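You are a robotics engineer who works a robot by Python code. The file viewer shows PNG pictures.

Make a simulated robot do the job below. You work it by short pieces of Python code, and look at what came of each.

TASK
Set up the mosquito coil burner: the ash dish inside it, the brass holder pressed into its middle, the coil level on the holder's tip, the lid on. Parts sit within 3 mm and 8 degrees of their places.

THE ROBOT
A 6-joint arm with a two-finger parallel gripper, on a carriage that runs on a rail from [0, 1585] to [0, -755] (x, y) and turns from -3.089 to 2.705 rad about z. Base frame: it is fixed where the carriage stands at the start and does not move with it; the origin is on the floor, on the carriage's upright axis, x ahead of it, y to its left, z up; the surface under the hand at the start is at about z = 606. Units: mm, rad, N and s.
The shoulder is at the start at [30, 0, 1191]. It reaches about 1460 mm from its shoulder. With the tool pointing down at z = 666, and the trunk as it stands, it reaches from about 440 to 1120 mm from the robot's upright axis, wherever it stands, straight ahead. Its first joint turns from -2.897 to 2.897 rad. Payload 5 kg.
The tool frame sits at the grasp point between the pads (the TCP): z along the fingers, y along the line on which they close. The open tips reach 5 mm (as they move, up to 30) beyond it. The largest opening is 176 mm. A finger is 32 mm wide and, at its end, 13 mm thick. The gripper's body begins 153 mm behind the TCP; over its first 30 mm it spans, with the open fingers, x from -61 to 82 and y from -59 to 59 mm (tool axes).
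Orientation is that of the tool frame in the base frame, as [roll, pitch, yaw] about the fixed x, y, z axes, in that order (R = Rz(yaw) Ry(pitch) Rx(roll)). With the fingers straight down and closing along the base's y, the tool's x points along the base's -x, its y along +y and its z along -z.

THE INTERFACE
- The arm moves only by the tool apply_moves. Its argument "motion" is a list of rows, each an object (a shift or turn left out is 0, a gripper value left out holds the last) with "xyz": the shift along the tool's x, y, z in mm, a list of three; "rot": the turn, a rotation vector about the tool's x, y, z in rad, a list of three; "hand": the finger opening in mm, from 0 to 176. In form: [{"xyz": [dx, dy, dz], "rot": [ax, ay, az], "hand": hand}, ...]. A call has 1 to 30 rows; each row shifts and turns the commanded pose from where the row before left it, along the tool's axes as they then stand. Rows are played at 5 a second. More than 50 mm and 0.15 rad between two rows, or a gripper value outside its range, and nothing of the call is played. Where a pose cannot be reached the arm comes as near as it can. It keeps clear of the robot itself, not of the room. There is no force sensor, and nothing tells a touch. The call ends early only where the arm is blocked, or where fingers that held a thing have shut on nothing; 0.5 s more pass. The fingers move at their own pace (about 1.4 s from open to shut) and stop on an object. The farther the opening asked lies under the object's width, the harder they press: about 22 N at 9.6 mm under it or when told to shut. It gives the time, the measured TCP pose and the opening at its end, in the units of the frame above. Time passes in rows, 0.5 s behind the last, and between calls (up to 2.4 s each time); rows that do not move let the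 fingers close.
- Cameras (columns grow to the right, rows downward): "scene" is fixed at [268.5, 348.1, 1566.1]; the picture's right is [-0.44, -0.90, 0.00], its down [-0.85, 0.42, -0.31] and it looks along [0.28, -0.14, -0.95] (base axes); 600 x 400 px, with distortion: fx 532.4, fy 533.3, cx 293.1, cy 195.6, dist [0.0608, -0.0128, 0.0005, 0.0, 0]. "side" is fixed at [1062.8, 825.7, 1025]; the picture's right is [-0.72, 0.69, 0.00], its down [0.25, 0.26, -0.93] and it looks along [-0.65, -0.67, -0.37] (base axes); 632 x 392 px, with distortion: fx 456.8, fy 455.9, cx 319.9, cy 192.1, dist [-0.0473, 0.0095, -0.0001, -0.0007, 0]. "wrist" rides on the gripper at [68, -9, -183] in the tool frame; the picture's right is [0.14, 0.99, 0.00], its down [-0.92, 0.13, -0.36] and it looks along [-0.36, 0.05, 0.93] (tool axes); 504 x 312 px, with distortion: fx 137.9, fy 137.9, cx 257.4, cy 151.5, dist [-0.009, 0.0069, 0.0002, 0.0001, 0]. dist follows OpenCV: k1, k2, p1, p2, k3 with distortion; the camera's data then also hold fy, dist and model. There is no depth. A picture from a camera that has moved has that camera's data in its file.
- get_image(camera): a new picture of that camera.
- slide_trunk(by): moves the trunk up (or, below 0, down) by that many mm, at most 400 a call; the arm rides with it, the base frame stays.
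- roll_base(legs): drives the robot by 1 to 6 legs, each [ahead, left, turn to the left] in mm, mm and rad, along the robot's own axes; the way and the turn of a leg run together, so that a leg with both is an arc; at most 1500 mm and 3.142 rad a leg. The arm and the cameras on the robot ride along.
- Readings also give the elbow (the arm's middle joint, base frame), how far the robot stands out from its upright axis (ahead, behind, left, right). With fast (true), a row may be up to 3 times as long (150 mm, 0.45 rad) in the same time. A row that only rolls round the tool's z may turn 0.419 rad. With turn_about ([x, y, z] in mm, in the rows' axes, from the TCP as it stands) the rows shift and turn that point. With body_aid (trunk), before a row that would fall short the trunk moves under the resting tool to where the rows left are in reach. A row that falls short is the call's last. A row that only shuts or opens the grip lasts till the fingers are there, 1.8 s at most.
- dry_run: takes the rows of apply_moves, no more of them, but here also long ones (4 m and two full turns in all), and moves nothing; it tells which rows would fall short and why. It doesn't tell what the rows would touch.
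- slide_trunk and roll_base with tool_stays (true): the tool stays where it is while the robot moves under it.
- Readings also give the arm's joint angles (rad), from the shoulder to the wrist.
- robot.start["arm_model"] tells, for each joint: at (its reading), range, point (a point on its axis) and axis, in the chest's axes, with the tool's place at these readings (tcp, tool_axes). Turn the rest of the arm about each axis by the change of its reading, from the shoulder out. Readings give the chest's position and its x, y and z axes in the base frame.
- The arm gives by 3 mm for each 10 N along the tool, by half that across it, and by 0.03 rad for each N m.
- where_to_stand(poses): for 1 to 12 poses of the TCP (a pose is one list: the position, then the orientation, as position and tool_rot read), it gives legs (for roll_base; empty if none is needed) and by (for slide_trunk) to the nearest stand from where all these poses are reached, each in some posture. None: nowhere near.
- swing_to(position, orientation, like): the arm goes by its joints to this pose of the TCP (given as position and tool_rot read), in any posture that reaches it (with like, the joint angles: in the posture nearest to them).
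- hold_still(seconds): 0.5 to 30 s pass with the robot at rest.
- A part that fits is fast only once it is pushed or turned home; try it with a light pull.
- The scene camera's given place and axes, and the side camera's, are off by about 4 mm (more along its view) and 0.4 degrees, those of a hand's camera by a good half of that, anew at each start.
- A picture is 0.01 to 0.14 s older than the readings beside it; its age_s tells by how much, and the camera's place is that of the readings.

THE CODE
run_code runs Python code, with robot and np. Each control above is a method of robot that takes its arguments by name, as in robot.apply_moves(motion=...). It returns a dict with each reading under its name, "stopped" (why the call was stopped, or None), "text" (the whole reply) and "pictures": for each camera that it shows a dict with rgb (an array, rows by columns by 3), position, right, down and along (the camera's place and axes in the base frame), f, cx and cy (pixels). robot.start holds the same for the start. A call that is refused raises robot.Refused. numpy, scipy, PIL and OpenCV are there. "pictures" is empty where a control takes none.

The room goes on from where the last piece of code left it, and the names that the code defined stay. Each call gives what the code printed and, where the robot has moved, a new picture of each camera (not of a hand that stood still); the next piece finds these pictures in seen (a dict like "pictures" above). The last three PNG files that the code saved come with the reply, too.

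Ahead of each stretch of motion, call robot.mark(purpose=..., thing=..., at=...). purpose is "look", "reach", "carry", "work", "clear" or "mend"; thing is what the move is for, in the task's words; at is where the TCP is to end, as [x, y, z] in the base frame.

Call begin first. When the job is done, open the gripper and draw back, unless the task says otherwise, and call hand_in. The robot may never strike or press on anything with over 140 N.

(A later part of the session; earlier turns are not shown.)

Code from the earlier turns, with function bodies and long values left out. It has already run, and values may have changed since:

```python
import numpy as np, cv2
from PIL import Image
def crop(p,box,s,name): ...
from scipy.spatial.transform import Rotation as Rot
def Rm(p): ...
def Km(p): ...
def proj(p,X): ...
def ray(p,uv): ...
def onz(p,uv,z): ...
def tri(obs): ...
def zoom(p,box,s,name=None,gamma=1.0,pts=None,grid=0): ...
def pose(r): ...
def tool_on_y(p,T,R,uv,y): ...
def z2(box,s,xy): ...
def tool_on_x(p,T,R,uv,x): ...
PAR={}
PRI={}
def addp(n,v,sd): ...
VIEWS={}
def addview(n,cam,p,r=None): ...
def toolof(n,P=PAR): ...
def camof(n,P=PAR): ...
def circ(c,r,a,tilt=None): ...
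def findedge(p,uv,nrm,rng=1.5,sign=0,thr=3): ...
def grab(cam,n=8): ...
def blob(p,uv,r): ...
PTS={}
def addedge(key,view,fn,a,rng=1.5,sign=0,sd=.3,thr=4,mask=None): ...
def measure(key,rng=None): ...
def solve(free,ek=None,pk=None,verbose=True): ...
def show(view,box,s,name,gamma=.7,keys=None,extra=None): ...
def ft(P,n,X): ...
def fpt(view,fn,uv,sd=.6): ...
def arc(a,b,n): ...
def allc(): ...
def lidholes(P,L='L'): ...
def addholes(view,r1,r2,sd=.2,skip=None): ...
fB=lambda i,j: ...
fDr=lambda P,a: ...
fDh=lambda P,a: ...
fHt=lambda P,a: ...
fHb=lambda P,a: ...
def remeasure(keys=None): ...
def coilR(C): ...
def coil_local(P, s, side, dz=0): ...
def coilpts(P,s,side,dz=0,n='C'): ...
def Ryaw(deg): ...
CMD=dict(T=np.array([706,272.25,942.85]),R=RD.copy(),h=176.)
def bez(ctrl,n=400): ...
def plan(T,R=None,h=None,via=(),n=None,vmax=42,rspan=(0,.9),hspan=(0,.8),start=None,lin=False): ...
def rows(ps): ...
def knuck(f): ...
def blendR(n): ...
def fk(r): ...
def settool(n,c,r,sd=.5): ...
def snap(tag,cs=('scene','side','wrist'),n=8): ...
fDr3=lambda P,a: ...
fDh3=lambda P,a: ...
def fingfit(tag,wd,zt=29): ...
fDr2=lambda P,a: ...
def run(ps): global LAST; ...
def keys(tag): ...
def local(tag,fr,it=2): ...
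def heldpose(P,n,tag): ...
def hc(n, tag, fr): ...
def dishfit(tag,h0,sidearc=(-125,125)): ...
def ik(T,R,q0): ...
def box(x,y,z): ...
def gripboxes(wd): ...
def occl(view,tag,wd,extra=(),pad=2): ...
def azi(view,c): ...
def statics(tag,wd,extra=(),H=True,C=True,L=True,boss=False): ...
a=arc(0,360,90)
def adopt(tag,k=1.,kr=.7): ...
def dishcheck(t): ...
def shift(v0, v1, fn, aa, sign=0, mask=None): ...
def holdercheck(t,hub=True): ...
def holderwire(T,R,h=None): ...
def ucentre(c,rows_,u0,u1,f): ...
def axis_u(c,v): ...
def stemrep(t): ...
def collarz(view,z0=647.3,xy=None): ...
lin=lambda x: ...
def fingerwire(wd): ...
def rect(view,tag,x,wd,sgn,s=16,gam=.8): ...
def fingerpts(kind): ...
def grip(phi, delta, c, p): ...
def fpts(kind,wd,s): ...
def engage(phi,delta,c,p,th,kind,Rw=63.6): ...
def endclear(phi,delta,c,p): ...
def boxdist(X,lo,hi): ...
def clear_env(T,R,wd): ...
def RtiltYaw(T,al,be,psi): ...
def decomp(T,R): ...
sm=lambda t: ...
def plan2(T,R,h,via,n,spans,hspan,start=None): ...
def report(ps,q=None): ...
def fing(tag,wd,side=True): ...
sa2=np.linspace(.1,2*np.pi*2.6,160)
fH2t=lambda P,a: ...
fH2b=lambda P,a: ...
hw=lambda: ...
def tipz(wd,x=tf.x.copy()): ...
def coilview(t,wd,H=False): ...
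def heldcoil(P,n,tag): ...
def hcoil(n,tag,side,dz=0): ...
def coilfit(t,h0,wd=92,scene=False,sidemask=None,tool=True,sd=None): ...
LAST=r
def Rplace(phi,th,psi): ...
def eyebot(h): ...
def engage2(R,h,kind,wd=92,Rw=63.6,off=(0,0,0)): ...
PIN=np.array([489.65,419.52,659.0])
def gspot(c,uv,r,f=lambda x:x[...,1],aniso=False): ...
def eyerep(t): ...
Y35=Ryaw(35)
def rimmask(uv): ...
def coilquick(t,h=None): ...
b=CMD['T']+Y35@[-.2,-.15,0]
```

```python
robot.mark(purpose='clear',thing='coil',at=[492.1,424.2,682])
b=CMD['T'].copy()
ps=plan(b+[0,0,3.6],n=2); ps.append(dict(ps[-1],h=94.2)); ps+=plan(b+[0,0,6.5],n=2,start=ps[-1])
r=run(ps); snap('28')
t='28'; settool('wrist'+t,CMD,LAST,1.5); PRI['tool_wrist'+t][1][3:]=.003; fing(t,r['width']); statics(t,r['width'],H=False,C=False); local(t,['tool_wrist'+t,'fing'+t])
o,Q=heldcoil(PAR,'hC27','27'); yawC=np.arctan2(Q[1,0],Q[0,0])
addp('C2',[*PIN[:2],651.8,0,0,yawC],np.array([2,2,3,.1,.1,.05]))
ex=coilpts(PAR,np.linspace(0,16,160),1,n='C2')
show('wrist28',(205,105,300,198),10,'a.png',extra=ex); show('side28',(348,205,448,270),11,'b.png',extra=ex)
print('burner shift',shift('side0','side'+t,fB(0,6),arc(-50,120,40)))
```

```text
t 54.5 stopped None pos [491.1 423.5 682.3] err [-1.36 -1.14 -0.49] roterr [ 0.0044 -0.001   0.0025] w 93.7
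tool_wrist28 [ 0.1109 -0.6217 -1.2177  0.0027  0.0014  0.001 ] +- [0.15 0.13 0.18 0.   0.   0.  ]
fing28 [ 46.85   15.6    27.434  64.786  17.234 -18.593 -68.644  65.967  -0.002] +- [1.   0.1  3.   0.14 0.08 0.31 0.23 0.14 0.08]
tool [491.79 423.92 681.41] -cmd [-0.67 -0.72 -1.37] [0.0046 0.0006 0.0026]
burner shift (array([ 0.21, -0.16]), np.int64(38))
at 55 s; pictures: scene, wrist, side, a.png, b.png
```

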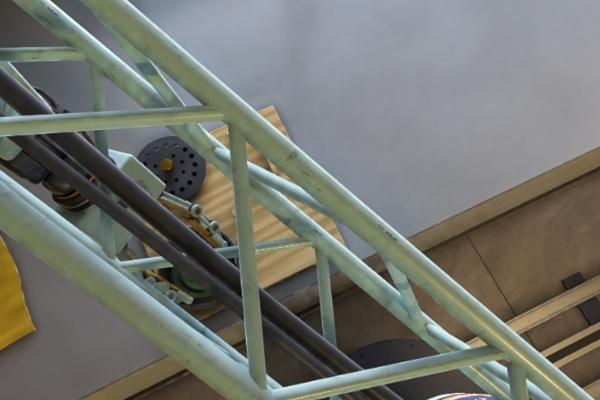

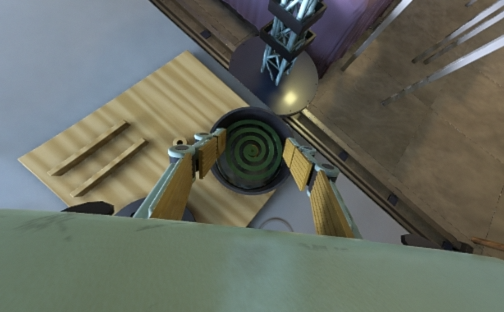

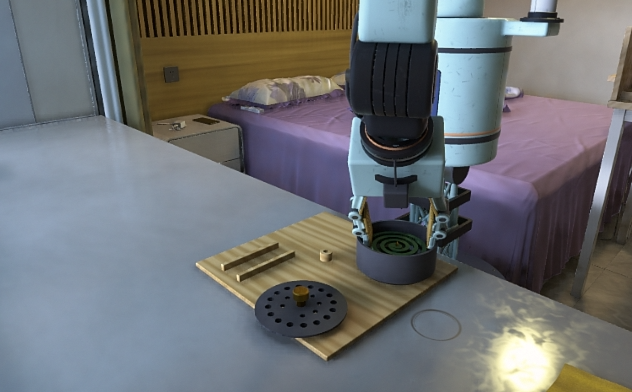

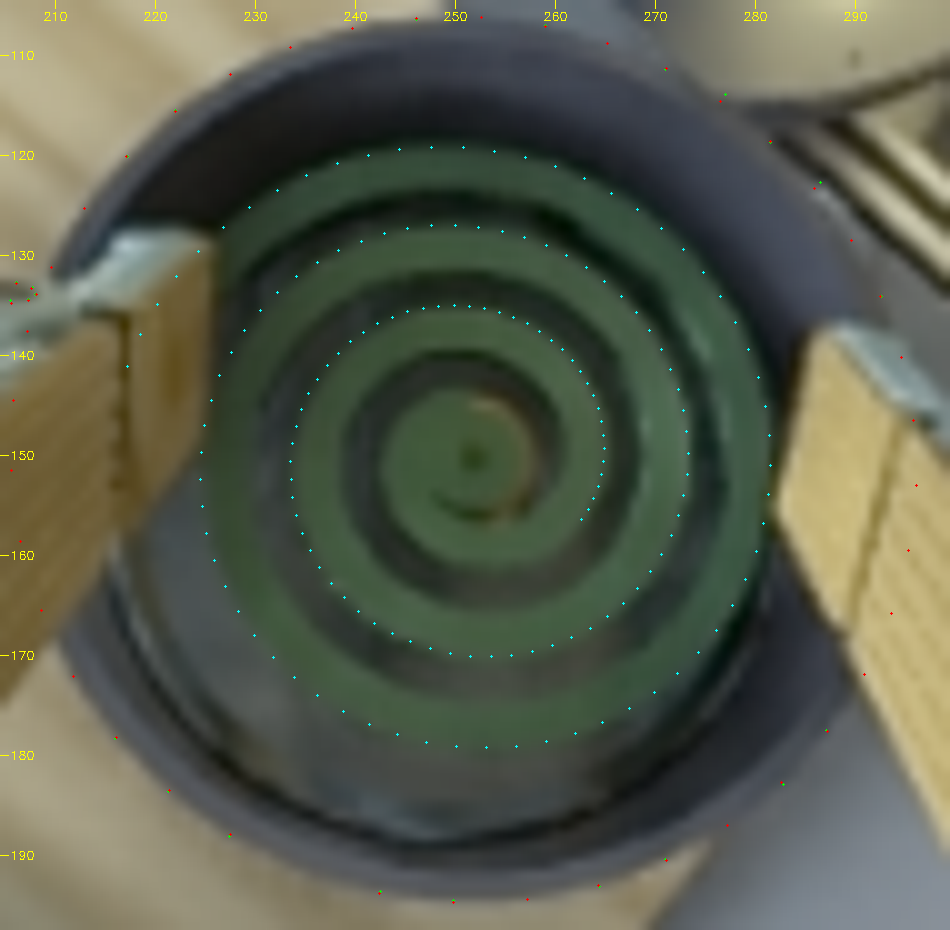

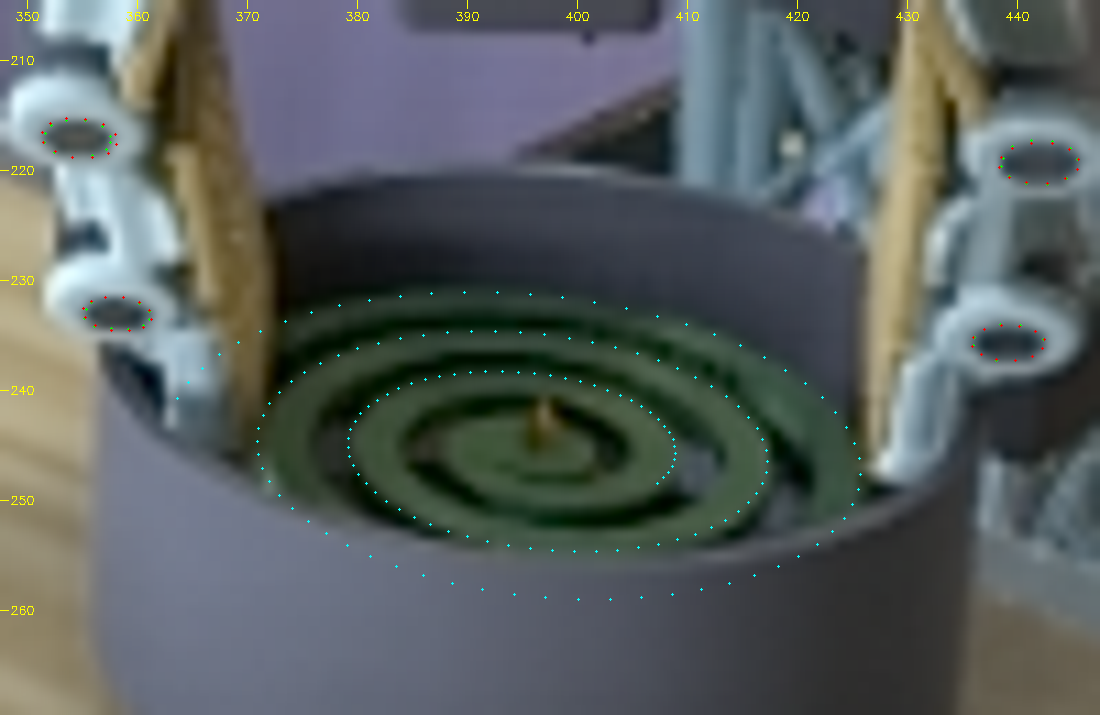

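```python
def coilrest(t,wd):
    v='wrist'+t; m=occl(v,t,wd,pad=1)
    for q in(1,-1): addedge(('C2',q,v),v,lambda P,a,q=q:coilpts(P,a,q,n='C2'),sa2,rng=1.,sd=.4,mask=m,thr=2)
    v='side'+t; m0=occl(v,t,wd,pad=1); m=lambda uv:m0(uv)&rimmask(uv)
    for q in(1,-1): addedge(('C2',q,v),v,lambda P,a,q=q:coilpts(P,a,q,n='C2'),sa2,rng=1.,sd=.4,mask=m,sign=q,thr=2)
    local(t,['C2']); print('tilt deg',np.degrees(np.linalg.norm(PAR['C2'][3:5])).round(1),'bottom',PAR['C2'][2]-PAR['Cd'][3],'collar',PAR['H2'][2])
coilrest('28',93.7)
print(PAR['L'],PAR['Ld'],PAR['Lh'],PAR['p_knob'])
if np.linalg.norm(PAR['C2'][3:5])<.06 and abs(PAR['C2'][2]-651.8)<1.2:
    RL=Rplace(20,0,35); K=np.array([*PAR['L'][:2],640.5]); TL=K-RL@[-3,0,tipz(24)-10]
    robot.mark(purpose='reach',thing='lid',at=TL.round(1).tolist())
    adopt('28',1,.7); s0=CMD['T'].copy(); Tpre=TL+[0,0,24]
    ps=plan(Tpre,RL,44,via=[s0+[0,0,60],s0+[5,0,70],Tpre+[0,0,60],Tpre+[0,0,35]],n=14,rspan=(.2,.85),hspan=(.25,.8))
    report(ps)
    r=run(ps); snap('29')
    settool('wrist29',CMD,LAST,1); PRI['tool_wrist29'][1][3:]=.003
    show('wrist29',(195,90,315,205),8,'a.png',extra=allc()); show('side29',(245,235,360,345),8,'b.png',extra=np.vstack([allc(),ft(PAR,'wrist29',fingerwire(44))]))
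    show('side29',(348,205,448,270),11,'c.png',extra=coilpts(PAR,np.linspace(0,16,160),1,n='C2'))
```

```text
C2 [489.389 420.108 651.713  -0.015  -0.004  -1.13 ] +- [0.06 0.06 0.09 0.   0.   0.02]
tool [491.79 423.92 681.41] -cmd [-0.67 -0.72 -1.37] [0.0046 0.0006 0.0026]
tilt deg 0.9 bottom 647.2406712086114 collar 647.1844205169708
[692.60839203 402.05237795 611.5004474 ] [68.04187169 10.14786079 12.         36.         48.         14.         26.         18.        ] [48.06737415 12.1809588  26.91242337 12.32258768 -1.04955971 -0.65490785] [692.21889654 401.59768909 647.79897373]
[492. 424. 685.] 94 [-0.48  1.14  1.9  -0.04  0.7  -0.11] wall 0.0 zmin 650.0
[492. 424. 696.] 94 [-0.48  1.12  1.91 -0.04  0.71 -0.11] wall 0.0 zmin 661.0
[496. 424. 712.] 94 [-0.48  1.09  1.91 -0.04  0.73 -0.11] wall 9.8 zmin 678.0
[510. 422. 728.] 91 [-0.47  1.07  1.9  -0.05  0.75 -0.11] wall 23.7 zmin 693.0
[534. 420. 736.] 84 [-0.45  1.06  1.88 -0.07  0.76 -0.11] wall 32.6 zmin 700.0
[561. 417. 738.] 78 [-0.43  1.05  1.85 -0.08  0.76 -0.12] wall 38.5 zmin 703.0
[589. 415. 738.] 71 [-0.41  1.05  1.82 -0.1   0.75 -0.12] wall 39.1 zmin 703.0
[617. 412. 736.] 65 [-0.4   1.05  1.79 -0.11  0.74 -0.12] wall 48.0 zmin 701.0
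[644. 409. 731.] 58 [-0.38  1.06  1.76 -0.12  0.72 -0.13] wall 58.0 zmin 696.0
[668. 407. 723.] 52 [-0.37  1.07  1.73 -0.13  0.71 -0.13] wall 74.1 zmin 689.0
[686. 405. 712.] 45 [-0.35  1.09  1.7  -0.14  0.7  -0.14] wall 89.5 zmin 679.0
[694. 404. 698.] 44 [-0.35  1.11  1.68 -0.14  0.69 -0.14] wall 96.3 zmin 665.0
[696. 404. 687.] 44 [-0.35  1.13  1.67 -0.14  0.69 -0.14] wall 97.3 zmin 654.0
[696. 404. 683.] 44 [-0.35  1.13  1.67 -0.14  0.68 -0.14] wall 97.3 zmin 650.0
t 57.7 stopped None pos [695.9 402.7 684.4] err [ 0.26 -1.48  0.95] roterr [-0.0008 -0.0031  0.0046] w 44.8
at 58 s; pictures: scene, wrist, side, a.png, b.png, c.png
```

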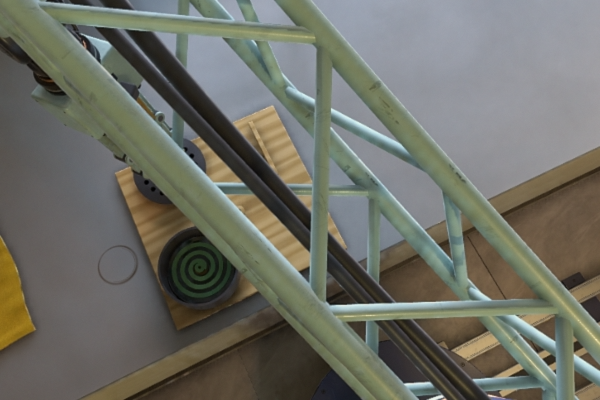

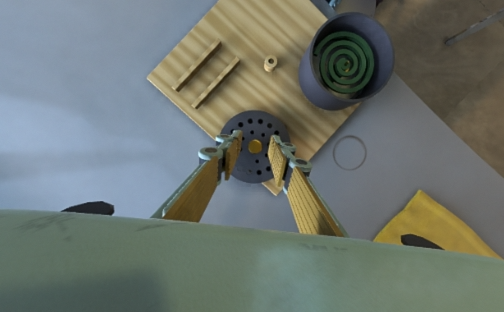

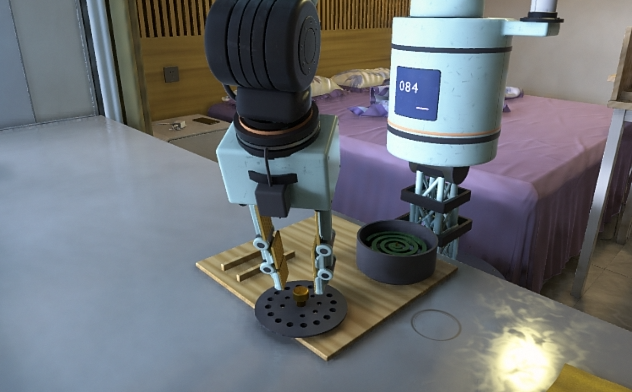

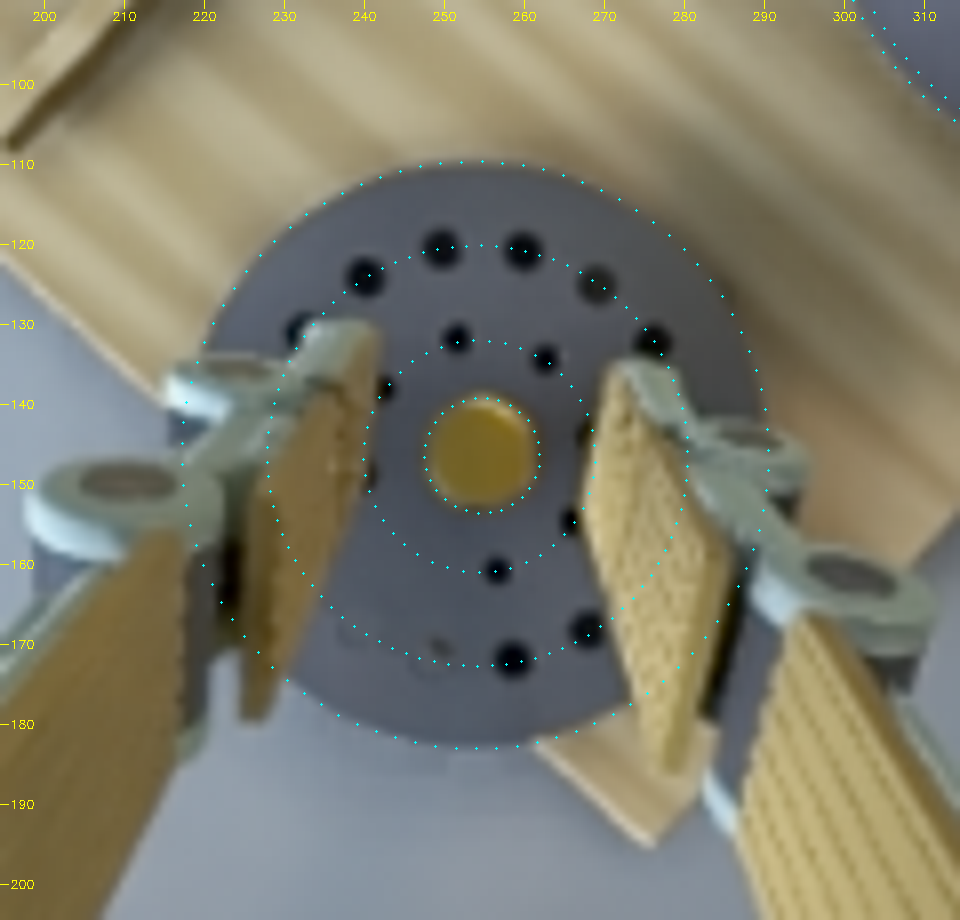

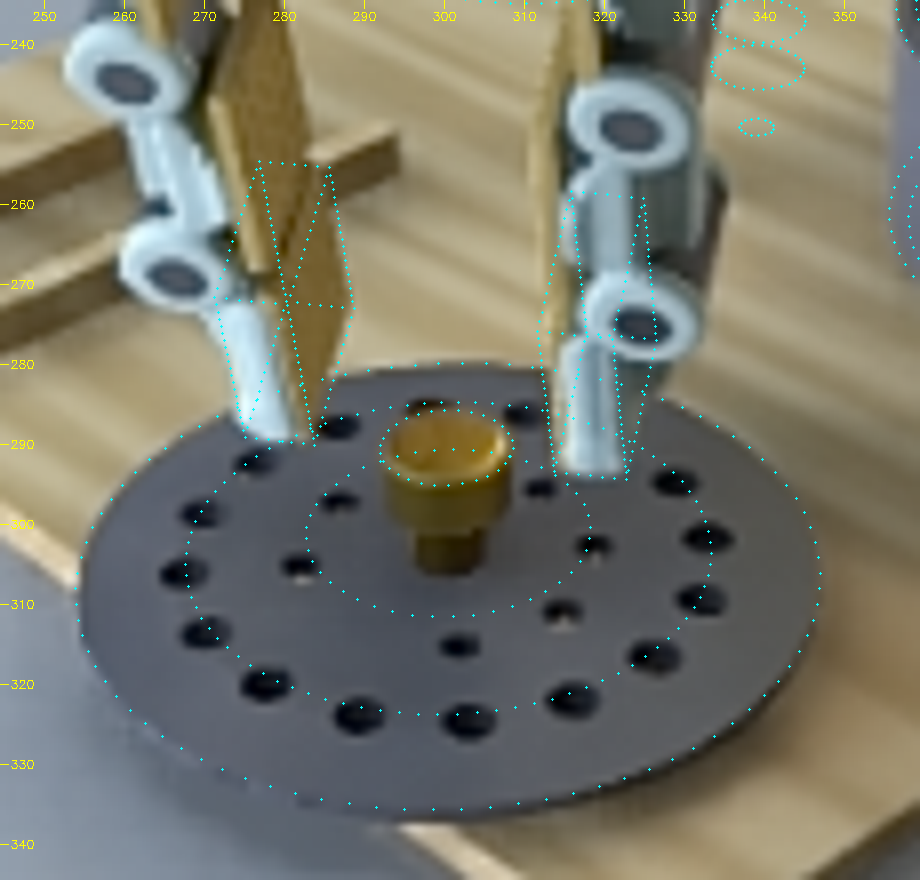

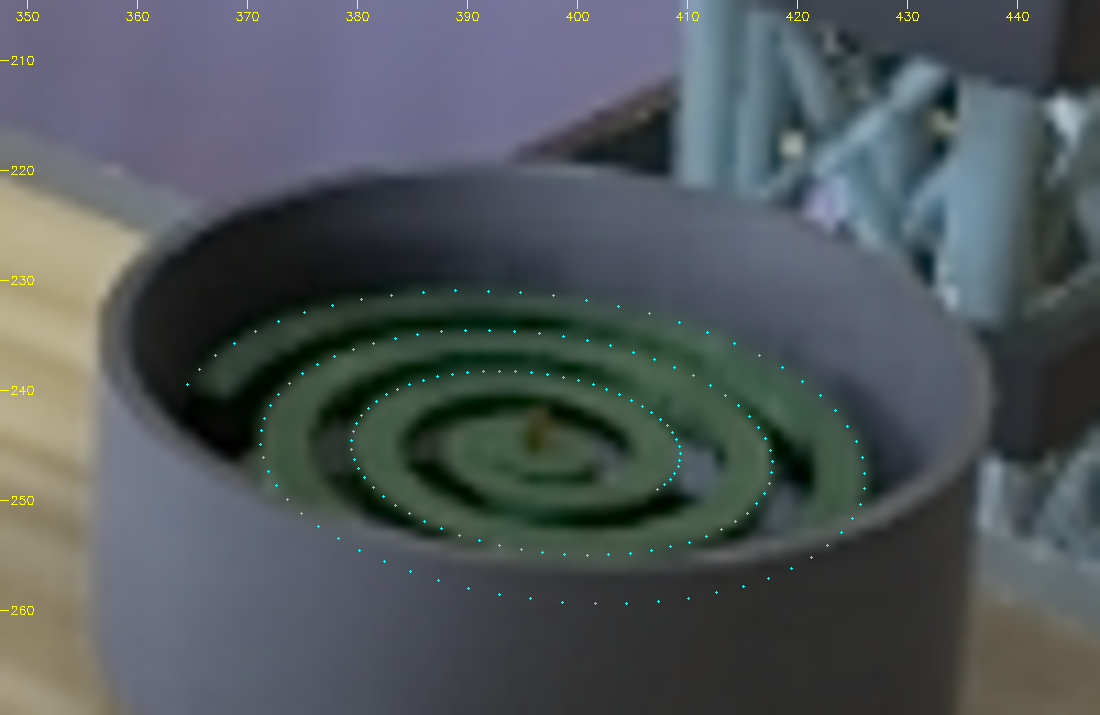

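```python
def fing(tag,wd):
    n=fingfit(tag,wd,tipz(wd)); PRI[n][1][8]=.15; PRI[n][0][5:7]=PAR['fing1'][5:7]+tipz(wd)-tipz(48); PRI[n][1][5:7]=.4; PRI[n][0][7]+=1.2; PAR[n]=PRI[n][0].copy()
    del PTS[('kn','side'+tag)]
    kk=lambda f:np.array([[-f[4],-f[3],f[5]],[-f[4],f[3],f[5]],[-f[4],-f[7],f[6]],[-f[4],f[7],f[6]]])+[0,f[8],0]
    for i in range(4):
        def f(P,a,i=i):
            rr=P['kr'][i//2]; return ft(P,'wrist'+tag,kk(P[n])[i]+np.c_[0*a,rr*np.cos(-a),rr*np.sin(-a)])
        addedge(('kn',i,'side'+tag),'side'+tag,f,arc(0,360,12),rng=1.3,sd=.3,sign=1)
    return n
fing('29',44.5); statics('29',44.5,H=False,C=False); local('29',['tool_wrist29','fing29']); coilrest('29',44.5)
print('burner shift',shift('side0','side29',fB(0,6),arc(-50,120,40)))
adopt('29',1,.7)
ps=plan(TL,RL,32,n=4); ps.append(dict(ps[-1],h=0)); ps.append(dict(ps[-1]))
r=run(ps)
if r['width']>20:
    robot.mark(purpose='carry',thing='lid',at=[492.6,421.6,710.5])
    r=run(plan(TL+[0,0,10],n=3))
snap('30'); WL=r['width']
def heldlid(P,n,tag):
    T,R=toolof('wrist'+tag,P); h=P[n]; return T+R@h[:3], R@RL.T@Rot.from_rotvec(h[3:]).as_matrix()
def lidw(P,n,tag,X): o,Q=heldlid(P,n,tag); return np.atleast_2d(X)@Q.T+o
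LH=lidholes(PAR)-PAR['L']
def lidfit(t,h0):
    n='hL'+t; addp(n,h0,np.array([2,2,2,.1,.1,.05])); settool('wrist'+t,VIEWS['wrist'+t]['cmd'],LAST,1.5); PRI['tool_wrist'+t][1][3:]=.003
    rim=lambda P,a:lidw(P,n,t,circ([0,0,P['Ld'][1]],P['Ld'][0],a))
    fing(t,WL); statics(t,WL,[rim(PAR,a)],H=False,C=False,L=False)
    for v,r1,r2,sd in(('wrist'+t,4,3.2,.15),('side'+t,4,3.2,.3)):
        c=camof(v); m=occl(v,t,WL,[lidw(PAR,n,t,np.vstack([circ([0,0,36],12,a),circ([0,0,12],8,a)]))],pad=3)
        for i,uv in enumerate(proj(c,lidw(PAR,n,t,LH))):
            if m(uv)[0]:
                q,s_=blob(c,uv,r1 if i<16 else r2)
                if s_>.45 and np.linalg.norm(q-uv)<2.5: PTS[('hole',v,i)]=dict(view=v,fn=lambda P,i=i:lidw(P,n,t,LH[i]),m=q,sd=sd)
        addedge(('Lr',v),v,rim,arc(0,360,60) if v[0]=='w' else arc(125,310,30),mask=m,rng=1.5)
    local(t,['tool_wrist'+t,'fing'+t,n],3)
    o,Q=heldlid(PAR,n,t); print('lid base',o.round(2),'normal',Q[:,2].round(3),'off burner',(o[:2]-PAR['B']).round(2))
    u=proj(camof('side'+t),o)[0].astype(int); show('wrist'+t,(195,90,315,205),8,'a.png'); show('side'+t,(u[0]-58,u[1]-55,u[0]+58,u[1]+55),8,'b.png')
    return n
hL0=np.r_[RL.T@(PAR['L']-TL),0,0,0]; print(hL0)
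lidfit('30',hL0)
```

```text
tool_wrist29 [-0.0043  0.288   0.2594  0.0016 -0.0002  0.0004] +- [0.11 0.12 0.14 0.   0.   0.  ]
fing29 [ 22.25   15.6    30.003  40.488  17.243 -15.891 -65.787  41.743  -0.011] +- [1.   0.1  3.   0.11 0.07 0.23 0.2  0.1  0.08]
tool [695.73 404.06 684.12] -cmd [ 0.08 -0.11  0.67] [ 0.0012 -0.0014  0.0025]
C2 [489.406 420.164 651.764  -0.014  -0.002  -1.125] +- [0.1  0.05 0.1  0.   0.   0.02]
tool [695.73 404.06 684.12] -cmd [ 0.08 -0.11  0.67] [ 0.0012 -0.0014  0.0025]
tilt deg 0.8 bottom 647.291887033046 collar 647.1844205169708
burner shift (array([ 0.05, -0.25]), np.int64(39))
t 59.7 stopped None pos [696.1 402.8 659.9] err [ 0.46 -1.38  0.45] roterr [ 0.0003 -0.0047 -0.0014] w 23.4
t 60.7 stopped None pos [696.2 404.3 670.8] err [0.56 0.12 1.35] roterr [ 0.0003 -0.0047 -0.0014] w 23.4
[-12.91843114  -0.          46.32425705   0.           0.           0.        ]
tool_wrist30 [ 0.0663 -0.2732 -0.2588 -0.0012  0.0022 -0.0021] +- [0.25 0.26 0.24 0.   0.   0.  ]
fing30 [ 11.7    15.6    29.029  29.297  17.216 -16.576 -66.783  30.578   0.041] +- [1.   0.1  3.   0.12 0.07 0.23 0.2  0.1  0.08]
hL30 [-12.924  -0.214  46.541   0.008  -0.003  -0.003] +- [0.1  0.12 0.24 0.   0.   0.  ]
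tool [695.77 404.09 669.77] -cmd [ 0.12 -0.09  0.32] [-0.0007  0.0005 -0.0024]
lid base [692.77 401.72 621.62] normal [-0.003 -0.008  1.   ] off burner [203.21 -17.8 ]
at 61 s; pictures: scene, wrist, side, a.png, b.png
```

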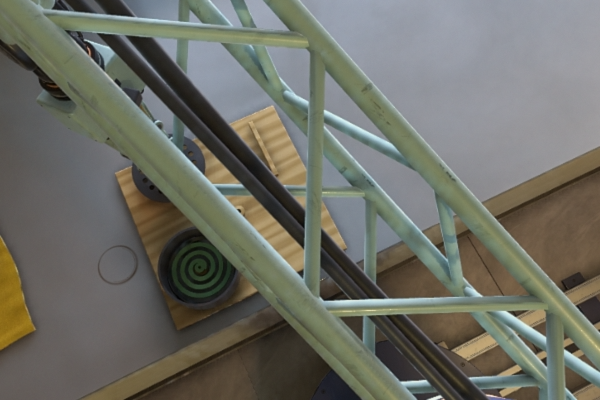

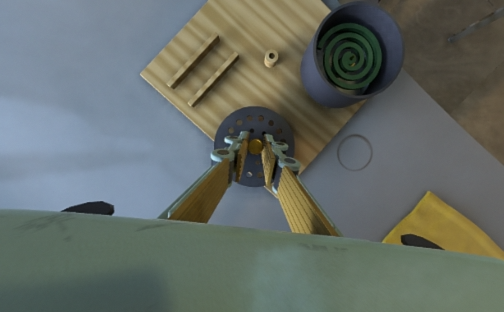

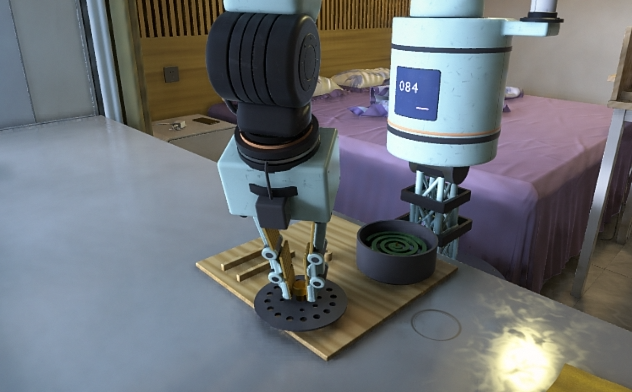

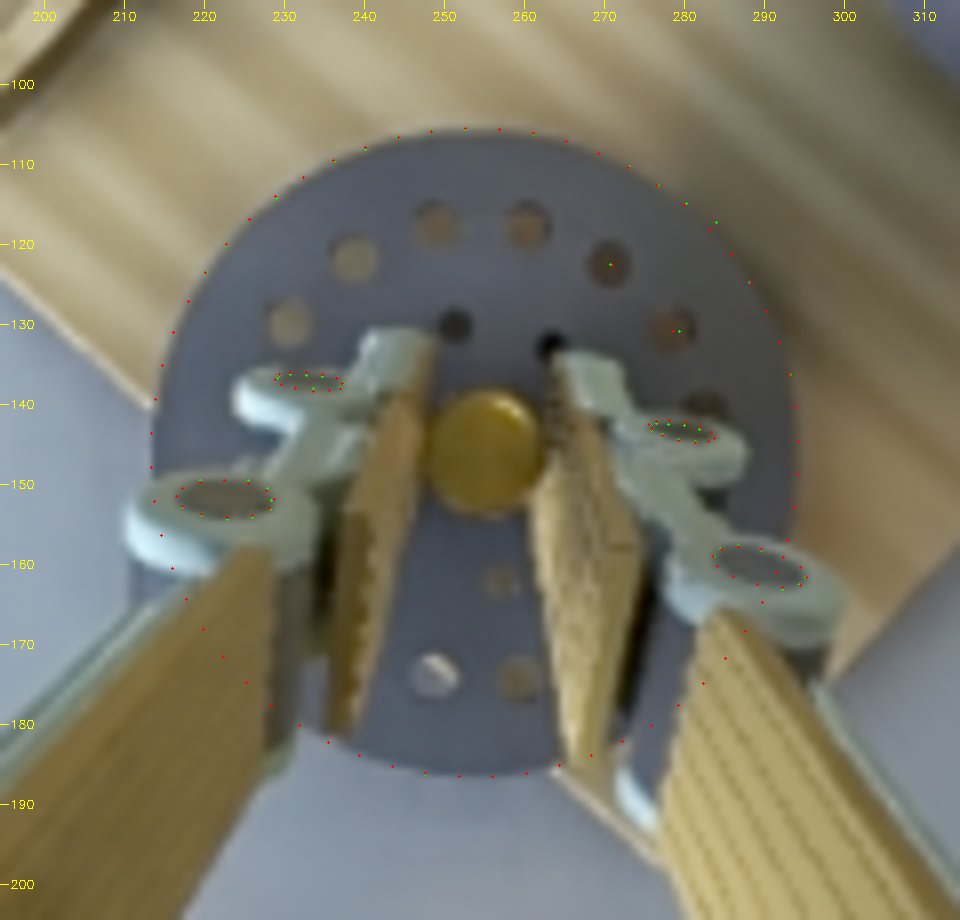

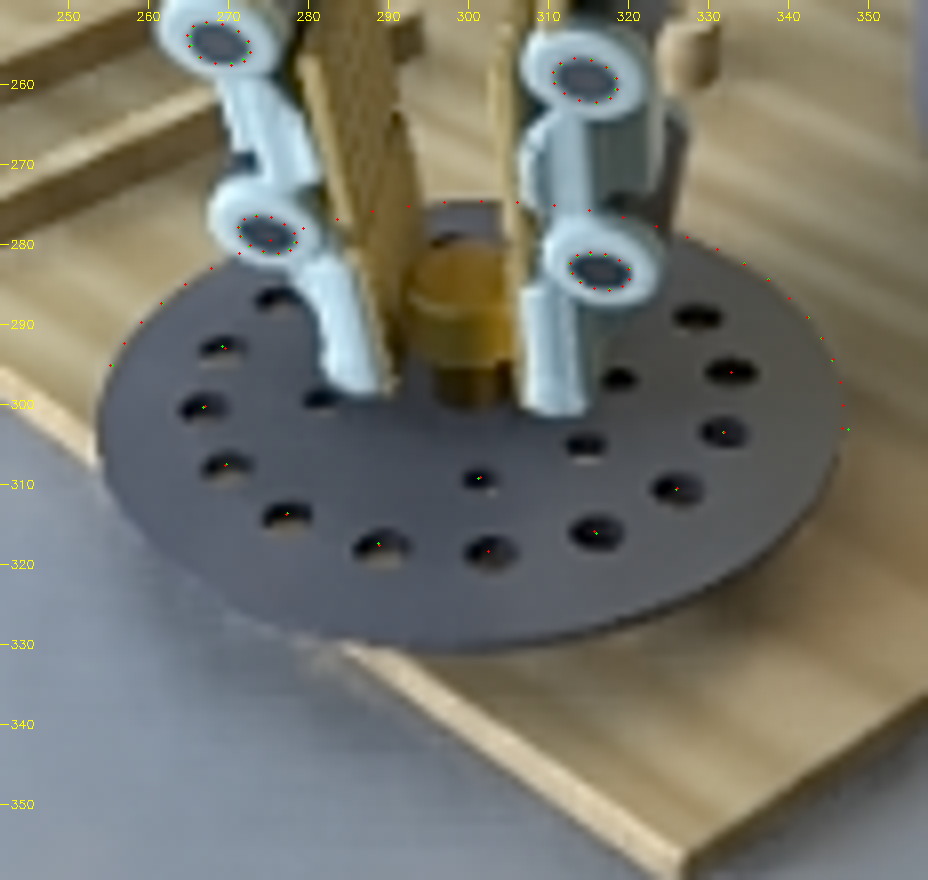

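```python
hL=PAR['hL30'].copy()
Tb=np.array([*PAR['B'],674.5])-RL@hL[:3]; s0=CMD['T'].copy()
ps=plan(Tb,RL,via=[s0+[0,0,75],s0+[-10,0,90],Tb+[20,0,30],Tb+[0,0,22]],n=18)
print(np.array([[np.hypot(*((p['T']+RL@hL[:3])[:2]-PAR['B'])),(p['T']+RL@hL[:3])[2]] for p in ps]).round(0).T)
r=run(ps); snap('31')
if r['width']>20: lidfit('31',hL)
```

```text
[[204. 204. 203. 201. 195. 182. 164. 143. 122. 100.  78.  58.  40.  23.  10.   2.   0.   0.]
 [624. 630. 641. 654. 670. 683. 692. 697. 700. 701. 701. 699. 697. 694. 690. 683. 677. 674.]]
t 64.8 stopped None pos [492.3 420.7 722.5] err [-0.23 -1.16 -0.15] roterr [-0.0025 -0.0006  0.0006] w 23.4
tool_wrist31 [ 0.4543  0.5583  0.1244 -0.0022  0.0016 -0.0019] +- [0.39 0.31 0.27 0.   0.   0.  ]
fing31 [ 11.7    15.6    29.029  29.414  17.211 -16.604 -66.616  30.647   0.048] +- [1.   0.1  3.   0.12 0.07 0.23 0.2  0.1  0.08]
hL31 [-13.014  -0.241  46.462   0.005   0.004   0.006] +- [0.08 0.08 0.22 0.   0.   0.  ]
tool [492.77 421.92 722.79] -cmd [0.24 0.06 0.13] [-0.0033  0.0014 -0.0015]
lid base [489.83 419.47 674.69] normal [ 0.006 -0.002  1.   ] off burner [ 0.27 -0.05]
at 65 s; pictures: scene, wrist, side, a.png, b.png
```

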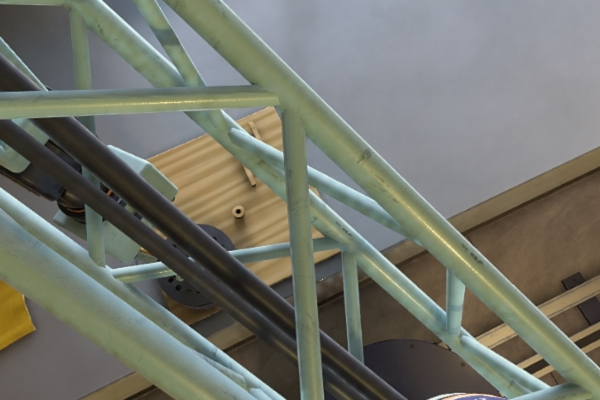

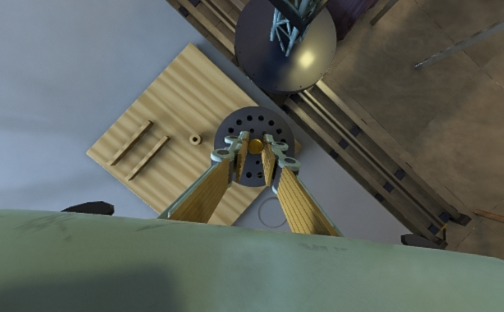

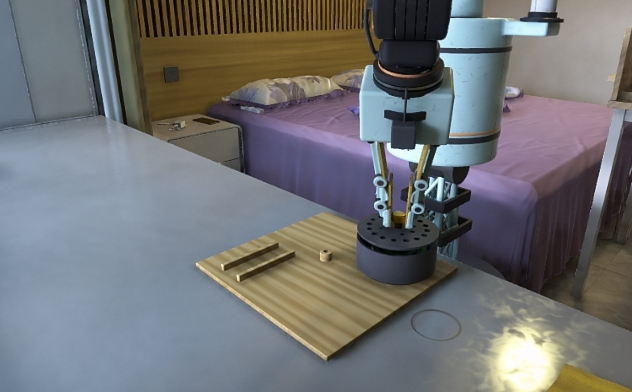

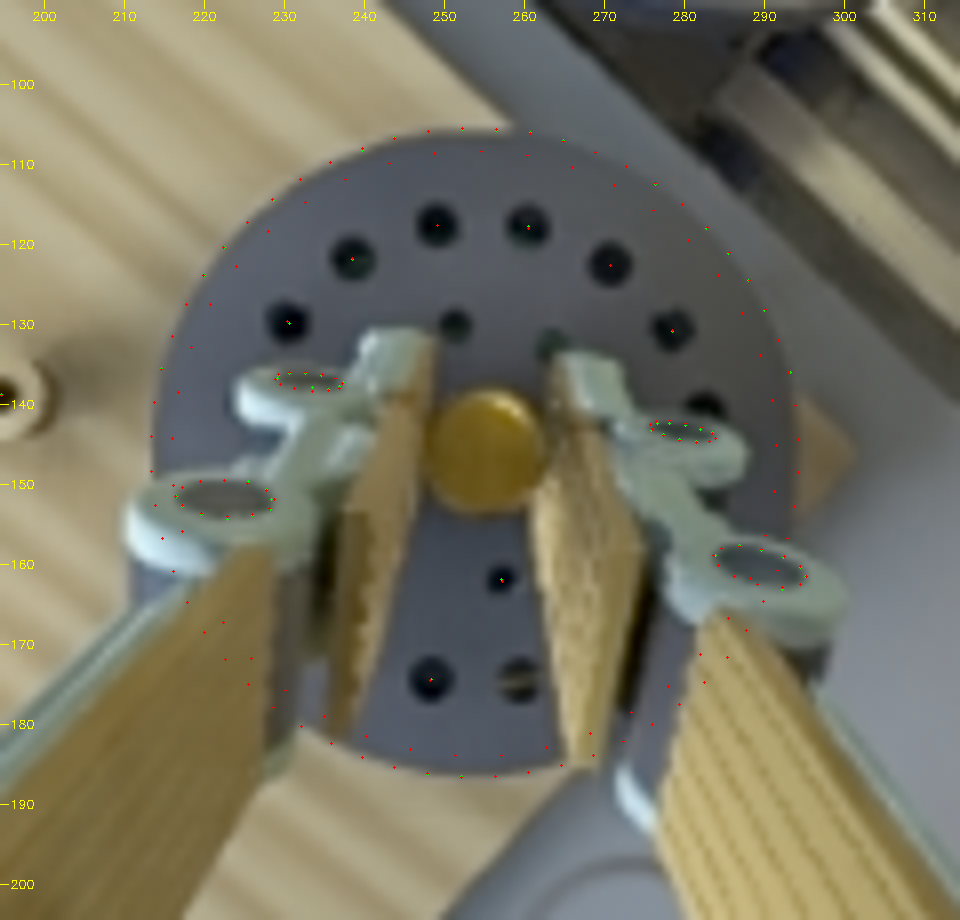

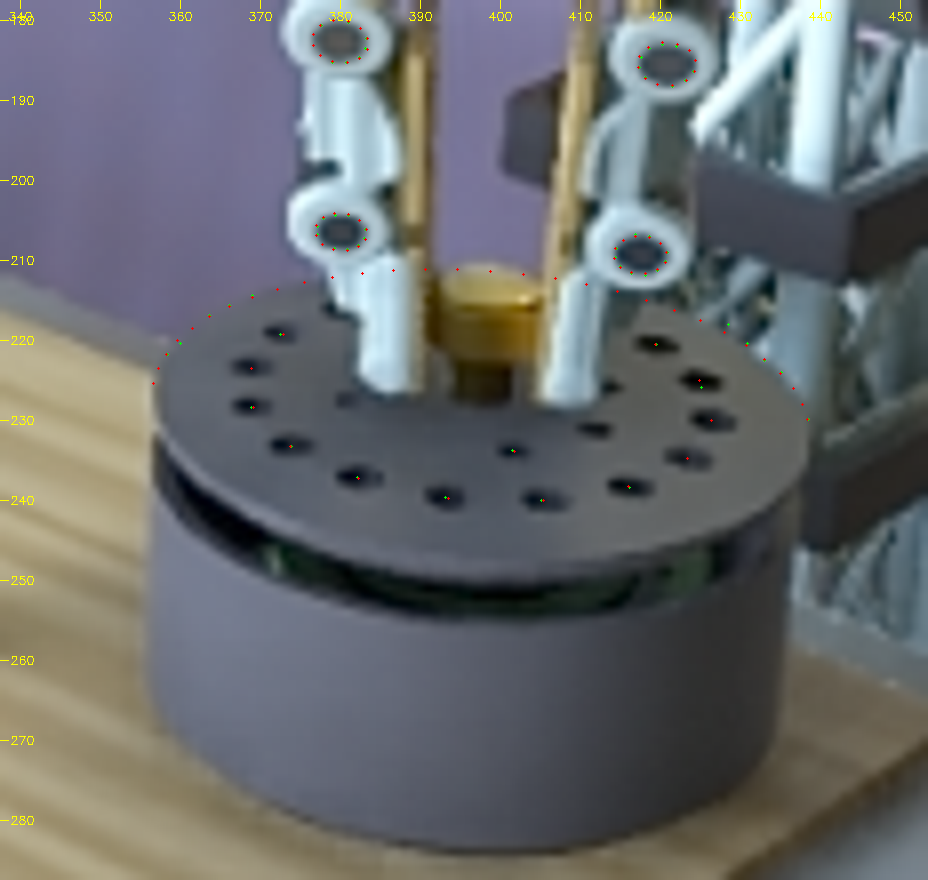

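```python
addp('Lu',[8],2); addedge(('Lu','side31'),'side31',lambda P,a:lidw(P,'hL31','31',circ([0,0,P['Lu'][0]],P['Ld'][0],a)),arc(-35,90,24),sign=-1,rng=1.5); solve(['Lu'],[('Lu','side31')],[])
b=CMD['T']+[-.25,.05,0]
r=run(plan(b-[0,0,14.5],via=[b-[0,0,2]],n=7)); snap('32'); lidfit('32',PAR['hL31'])
print('expected base',PAR['Bd'][2]-PAR['Lu'][0],'burner shift',shift('side0','side32',fB(0,6),arc(-50,120,40)))
```

```text
Lu [7.365] +- [0.25]
t 66.4 stopped None pos [493.5 422.4 710.3] err [1.22 0.49 2.15] roterr [-0.0037  0.001   0.0006] w 23.4
tool_wrist32 [ 0.0065  0.0564  0.6128 -0.0006  0.0028 -0.001 ] +- [0.37 0.3  0.27 0.   0.   0.  ]
fing32 [ 11.7    15.6    29.029  29.392  17.211 -16.549 -66.663  30.58    0.028] +- [1.   0.1  3.   0.12 0.07 0.23 0.2  0.1  0.08]
hL32 [-13.149  -0.244  46.35    0.006  -0.003   0.007] +- [0.08 0.08 0.22 0.   0.   0.  ]
tool [492.68 422.13 709.71] -cmd [0.4  0.22 1.56] [-0.0021  0.0028 -0.0009]
lid base [489.82 419.82 661.67] normal [-0.001 -0.004  1.   ] off burner [0.26 0.3 ]
expected base 661.5683706112472 burner shift (array([ 0.15, -0.23]), np.int64(38))
at 66 s; pictures: scene, wrist, side, a.png, b.png
```

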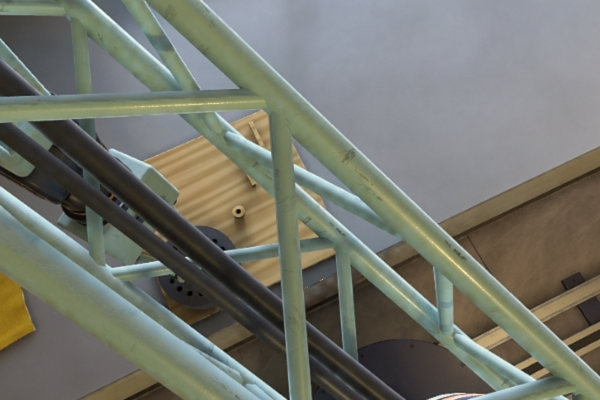

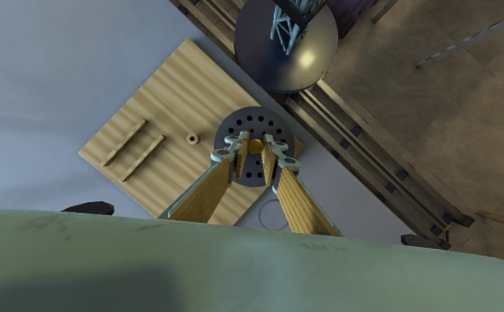

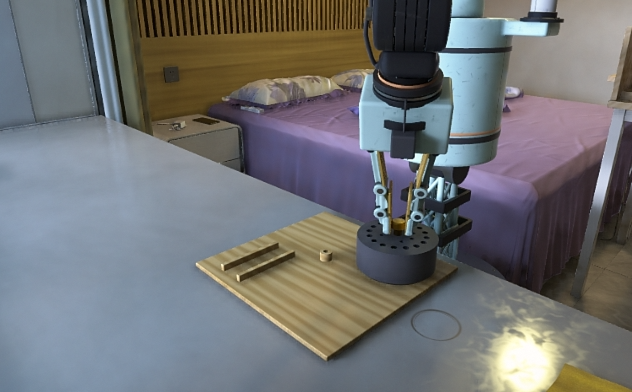

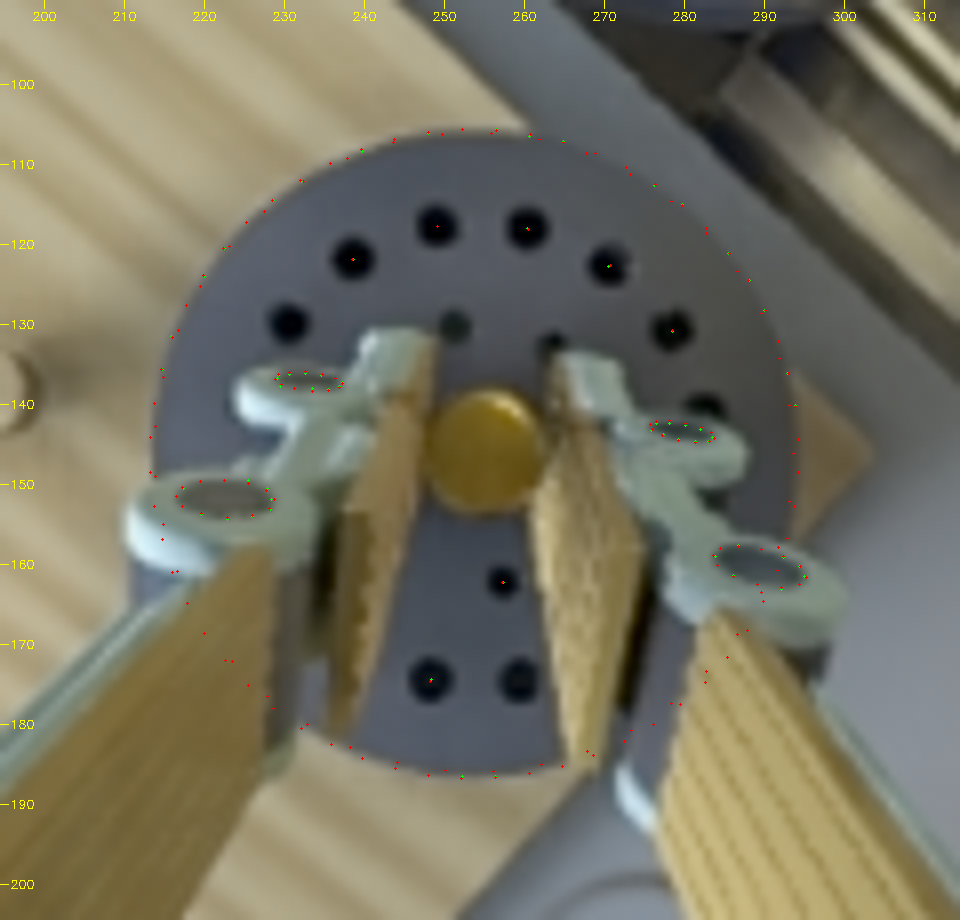

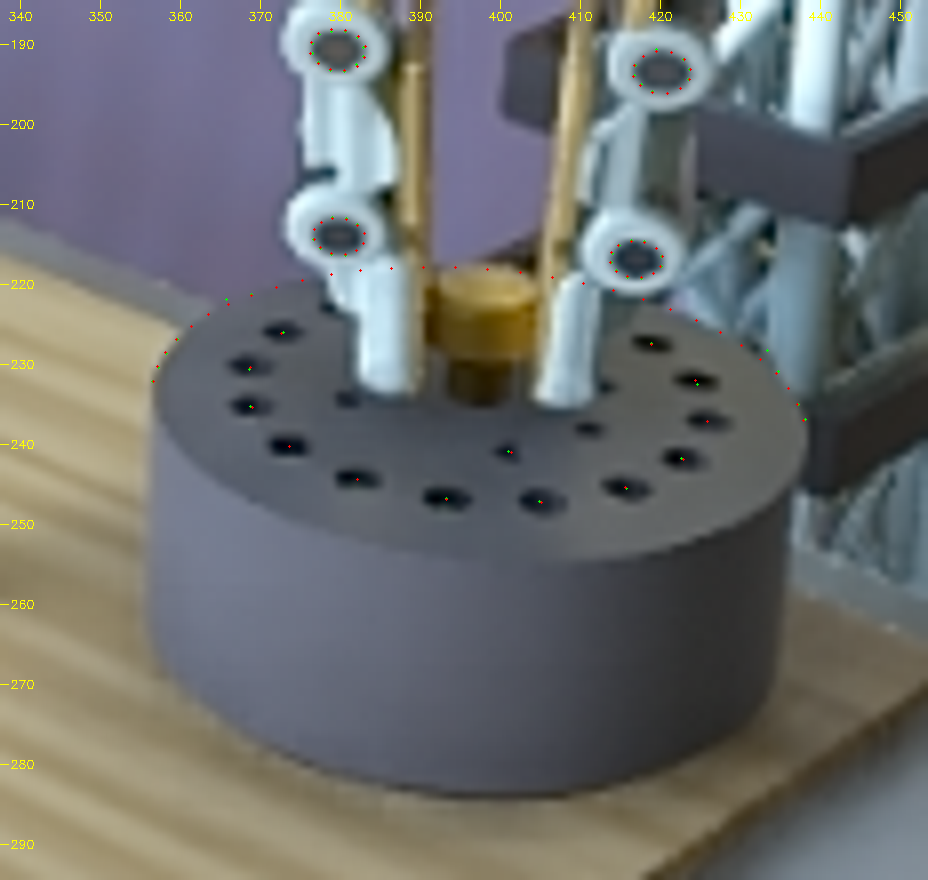

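```python
robot.mark(purpose='work',thing='lid',at=[492.5,422,709.6])
b=CMD['T'].copy(); zn=b[2]+1.4
ps=plan(b-[0,0,4.6],n=3); ps.append(dict(ps[-1]))
r=run(ps); snap('33'); lidfit('33',PAR['hL32'])
zn=toolof('wrist33')[0][2]+.1
r=run(plan([b[0],b[1],zn+2.0],n=3)); snap('34'); lidfit('34',PAR['hL33'])
print('burner shift',shift('side0','side34',fB(0,6),arc(-50,120,40)))
```

```text
t 67.3 stopped None pos [493.6 422.5 710.2] err [1.32 0.59 6.65] roterr [-0.0041  0.0032  0.0003] w 23.4
tool_wrist33 [-0.0787 -0.0079  3.2274 -0.0013  0.0026 -0.0013] +- [0.38 0.31 0.27 0.   0.   0.  ]
fing33 [ 11.7    15.6    29.029  29.38   17.214 -16.584 -66.656  30.568   0.022] +- [1.   0.1  3.   0.12 0.07 0.24 0.2  0.1  0.08]
hL33 [-13.187  -0.242  46.211   0.008  -0.004   0.007] +- [0.08 0.08 0.23 0.   0.   0.  ]
tool [492.61 422.09 709.53] -cmd [0.33 0.18 5.97] [-0.0032  0.0033 -0.0012]
lid base [489.79 419.78 661.61] normal [-0.    -0.004  1.   ] off burner [0.23 0.26]
t 68.3 stopped None pos [493.2 421.7 712.4] err [ 0.92 -0.21  0.77] roterr [-0.0023  0.0007  0.0013] w 23.4
tool_wrist34 [ 0.3738  0.0785 -0.4383 -0.001   0.0028 -0.0023] +- [0.38 0.31 0.27 0.   0.   0.  ]
fing34 [ 11.7    15.6    29.029  29.402  17.216 -16.531 -66.65   30.582   0.028] +- [1.   0.1  3.   0.12 0.07 0.23 0.2  0.1  0.08]
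hL34 [-13.14   -0.243  46.259   0.013   0.001   0.006] +- [0.08 0.09 0.22 0.   0.   0.  ]
tool [492.91 422.34 711.71] -cmd [0.63 0.43 0.08] [-0.0018  0.0023 -0.0019]
lid base [490.09 420.07 663.76] normal [ 0.003 -0.011  1.   ] off burner [0.52 0.55]
burner shift (array([ 0.14, -0.2 ]), np.int64(38))
at 68 s; pictures: scene, wrist, side, a.png, b.png
```

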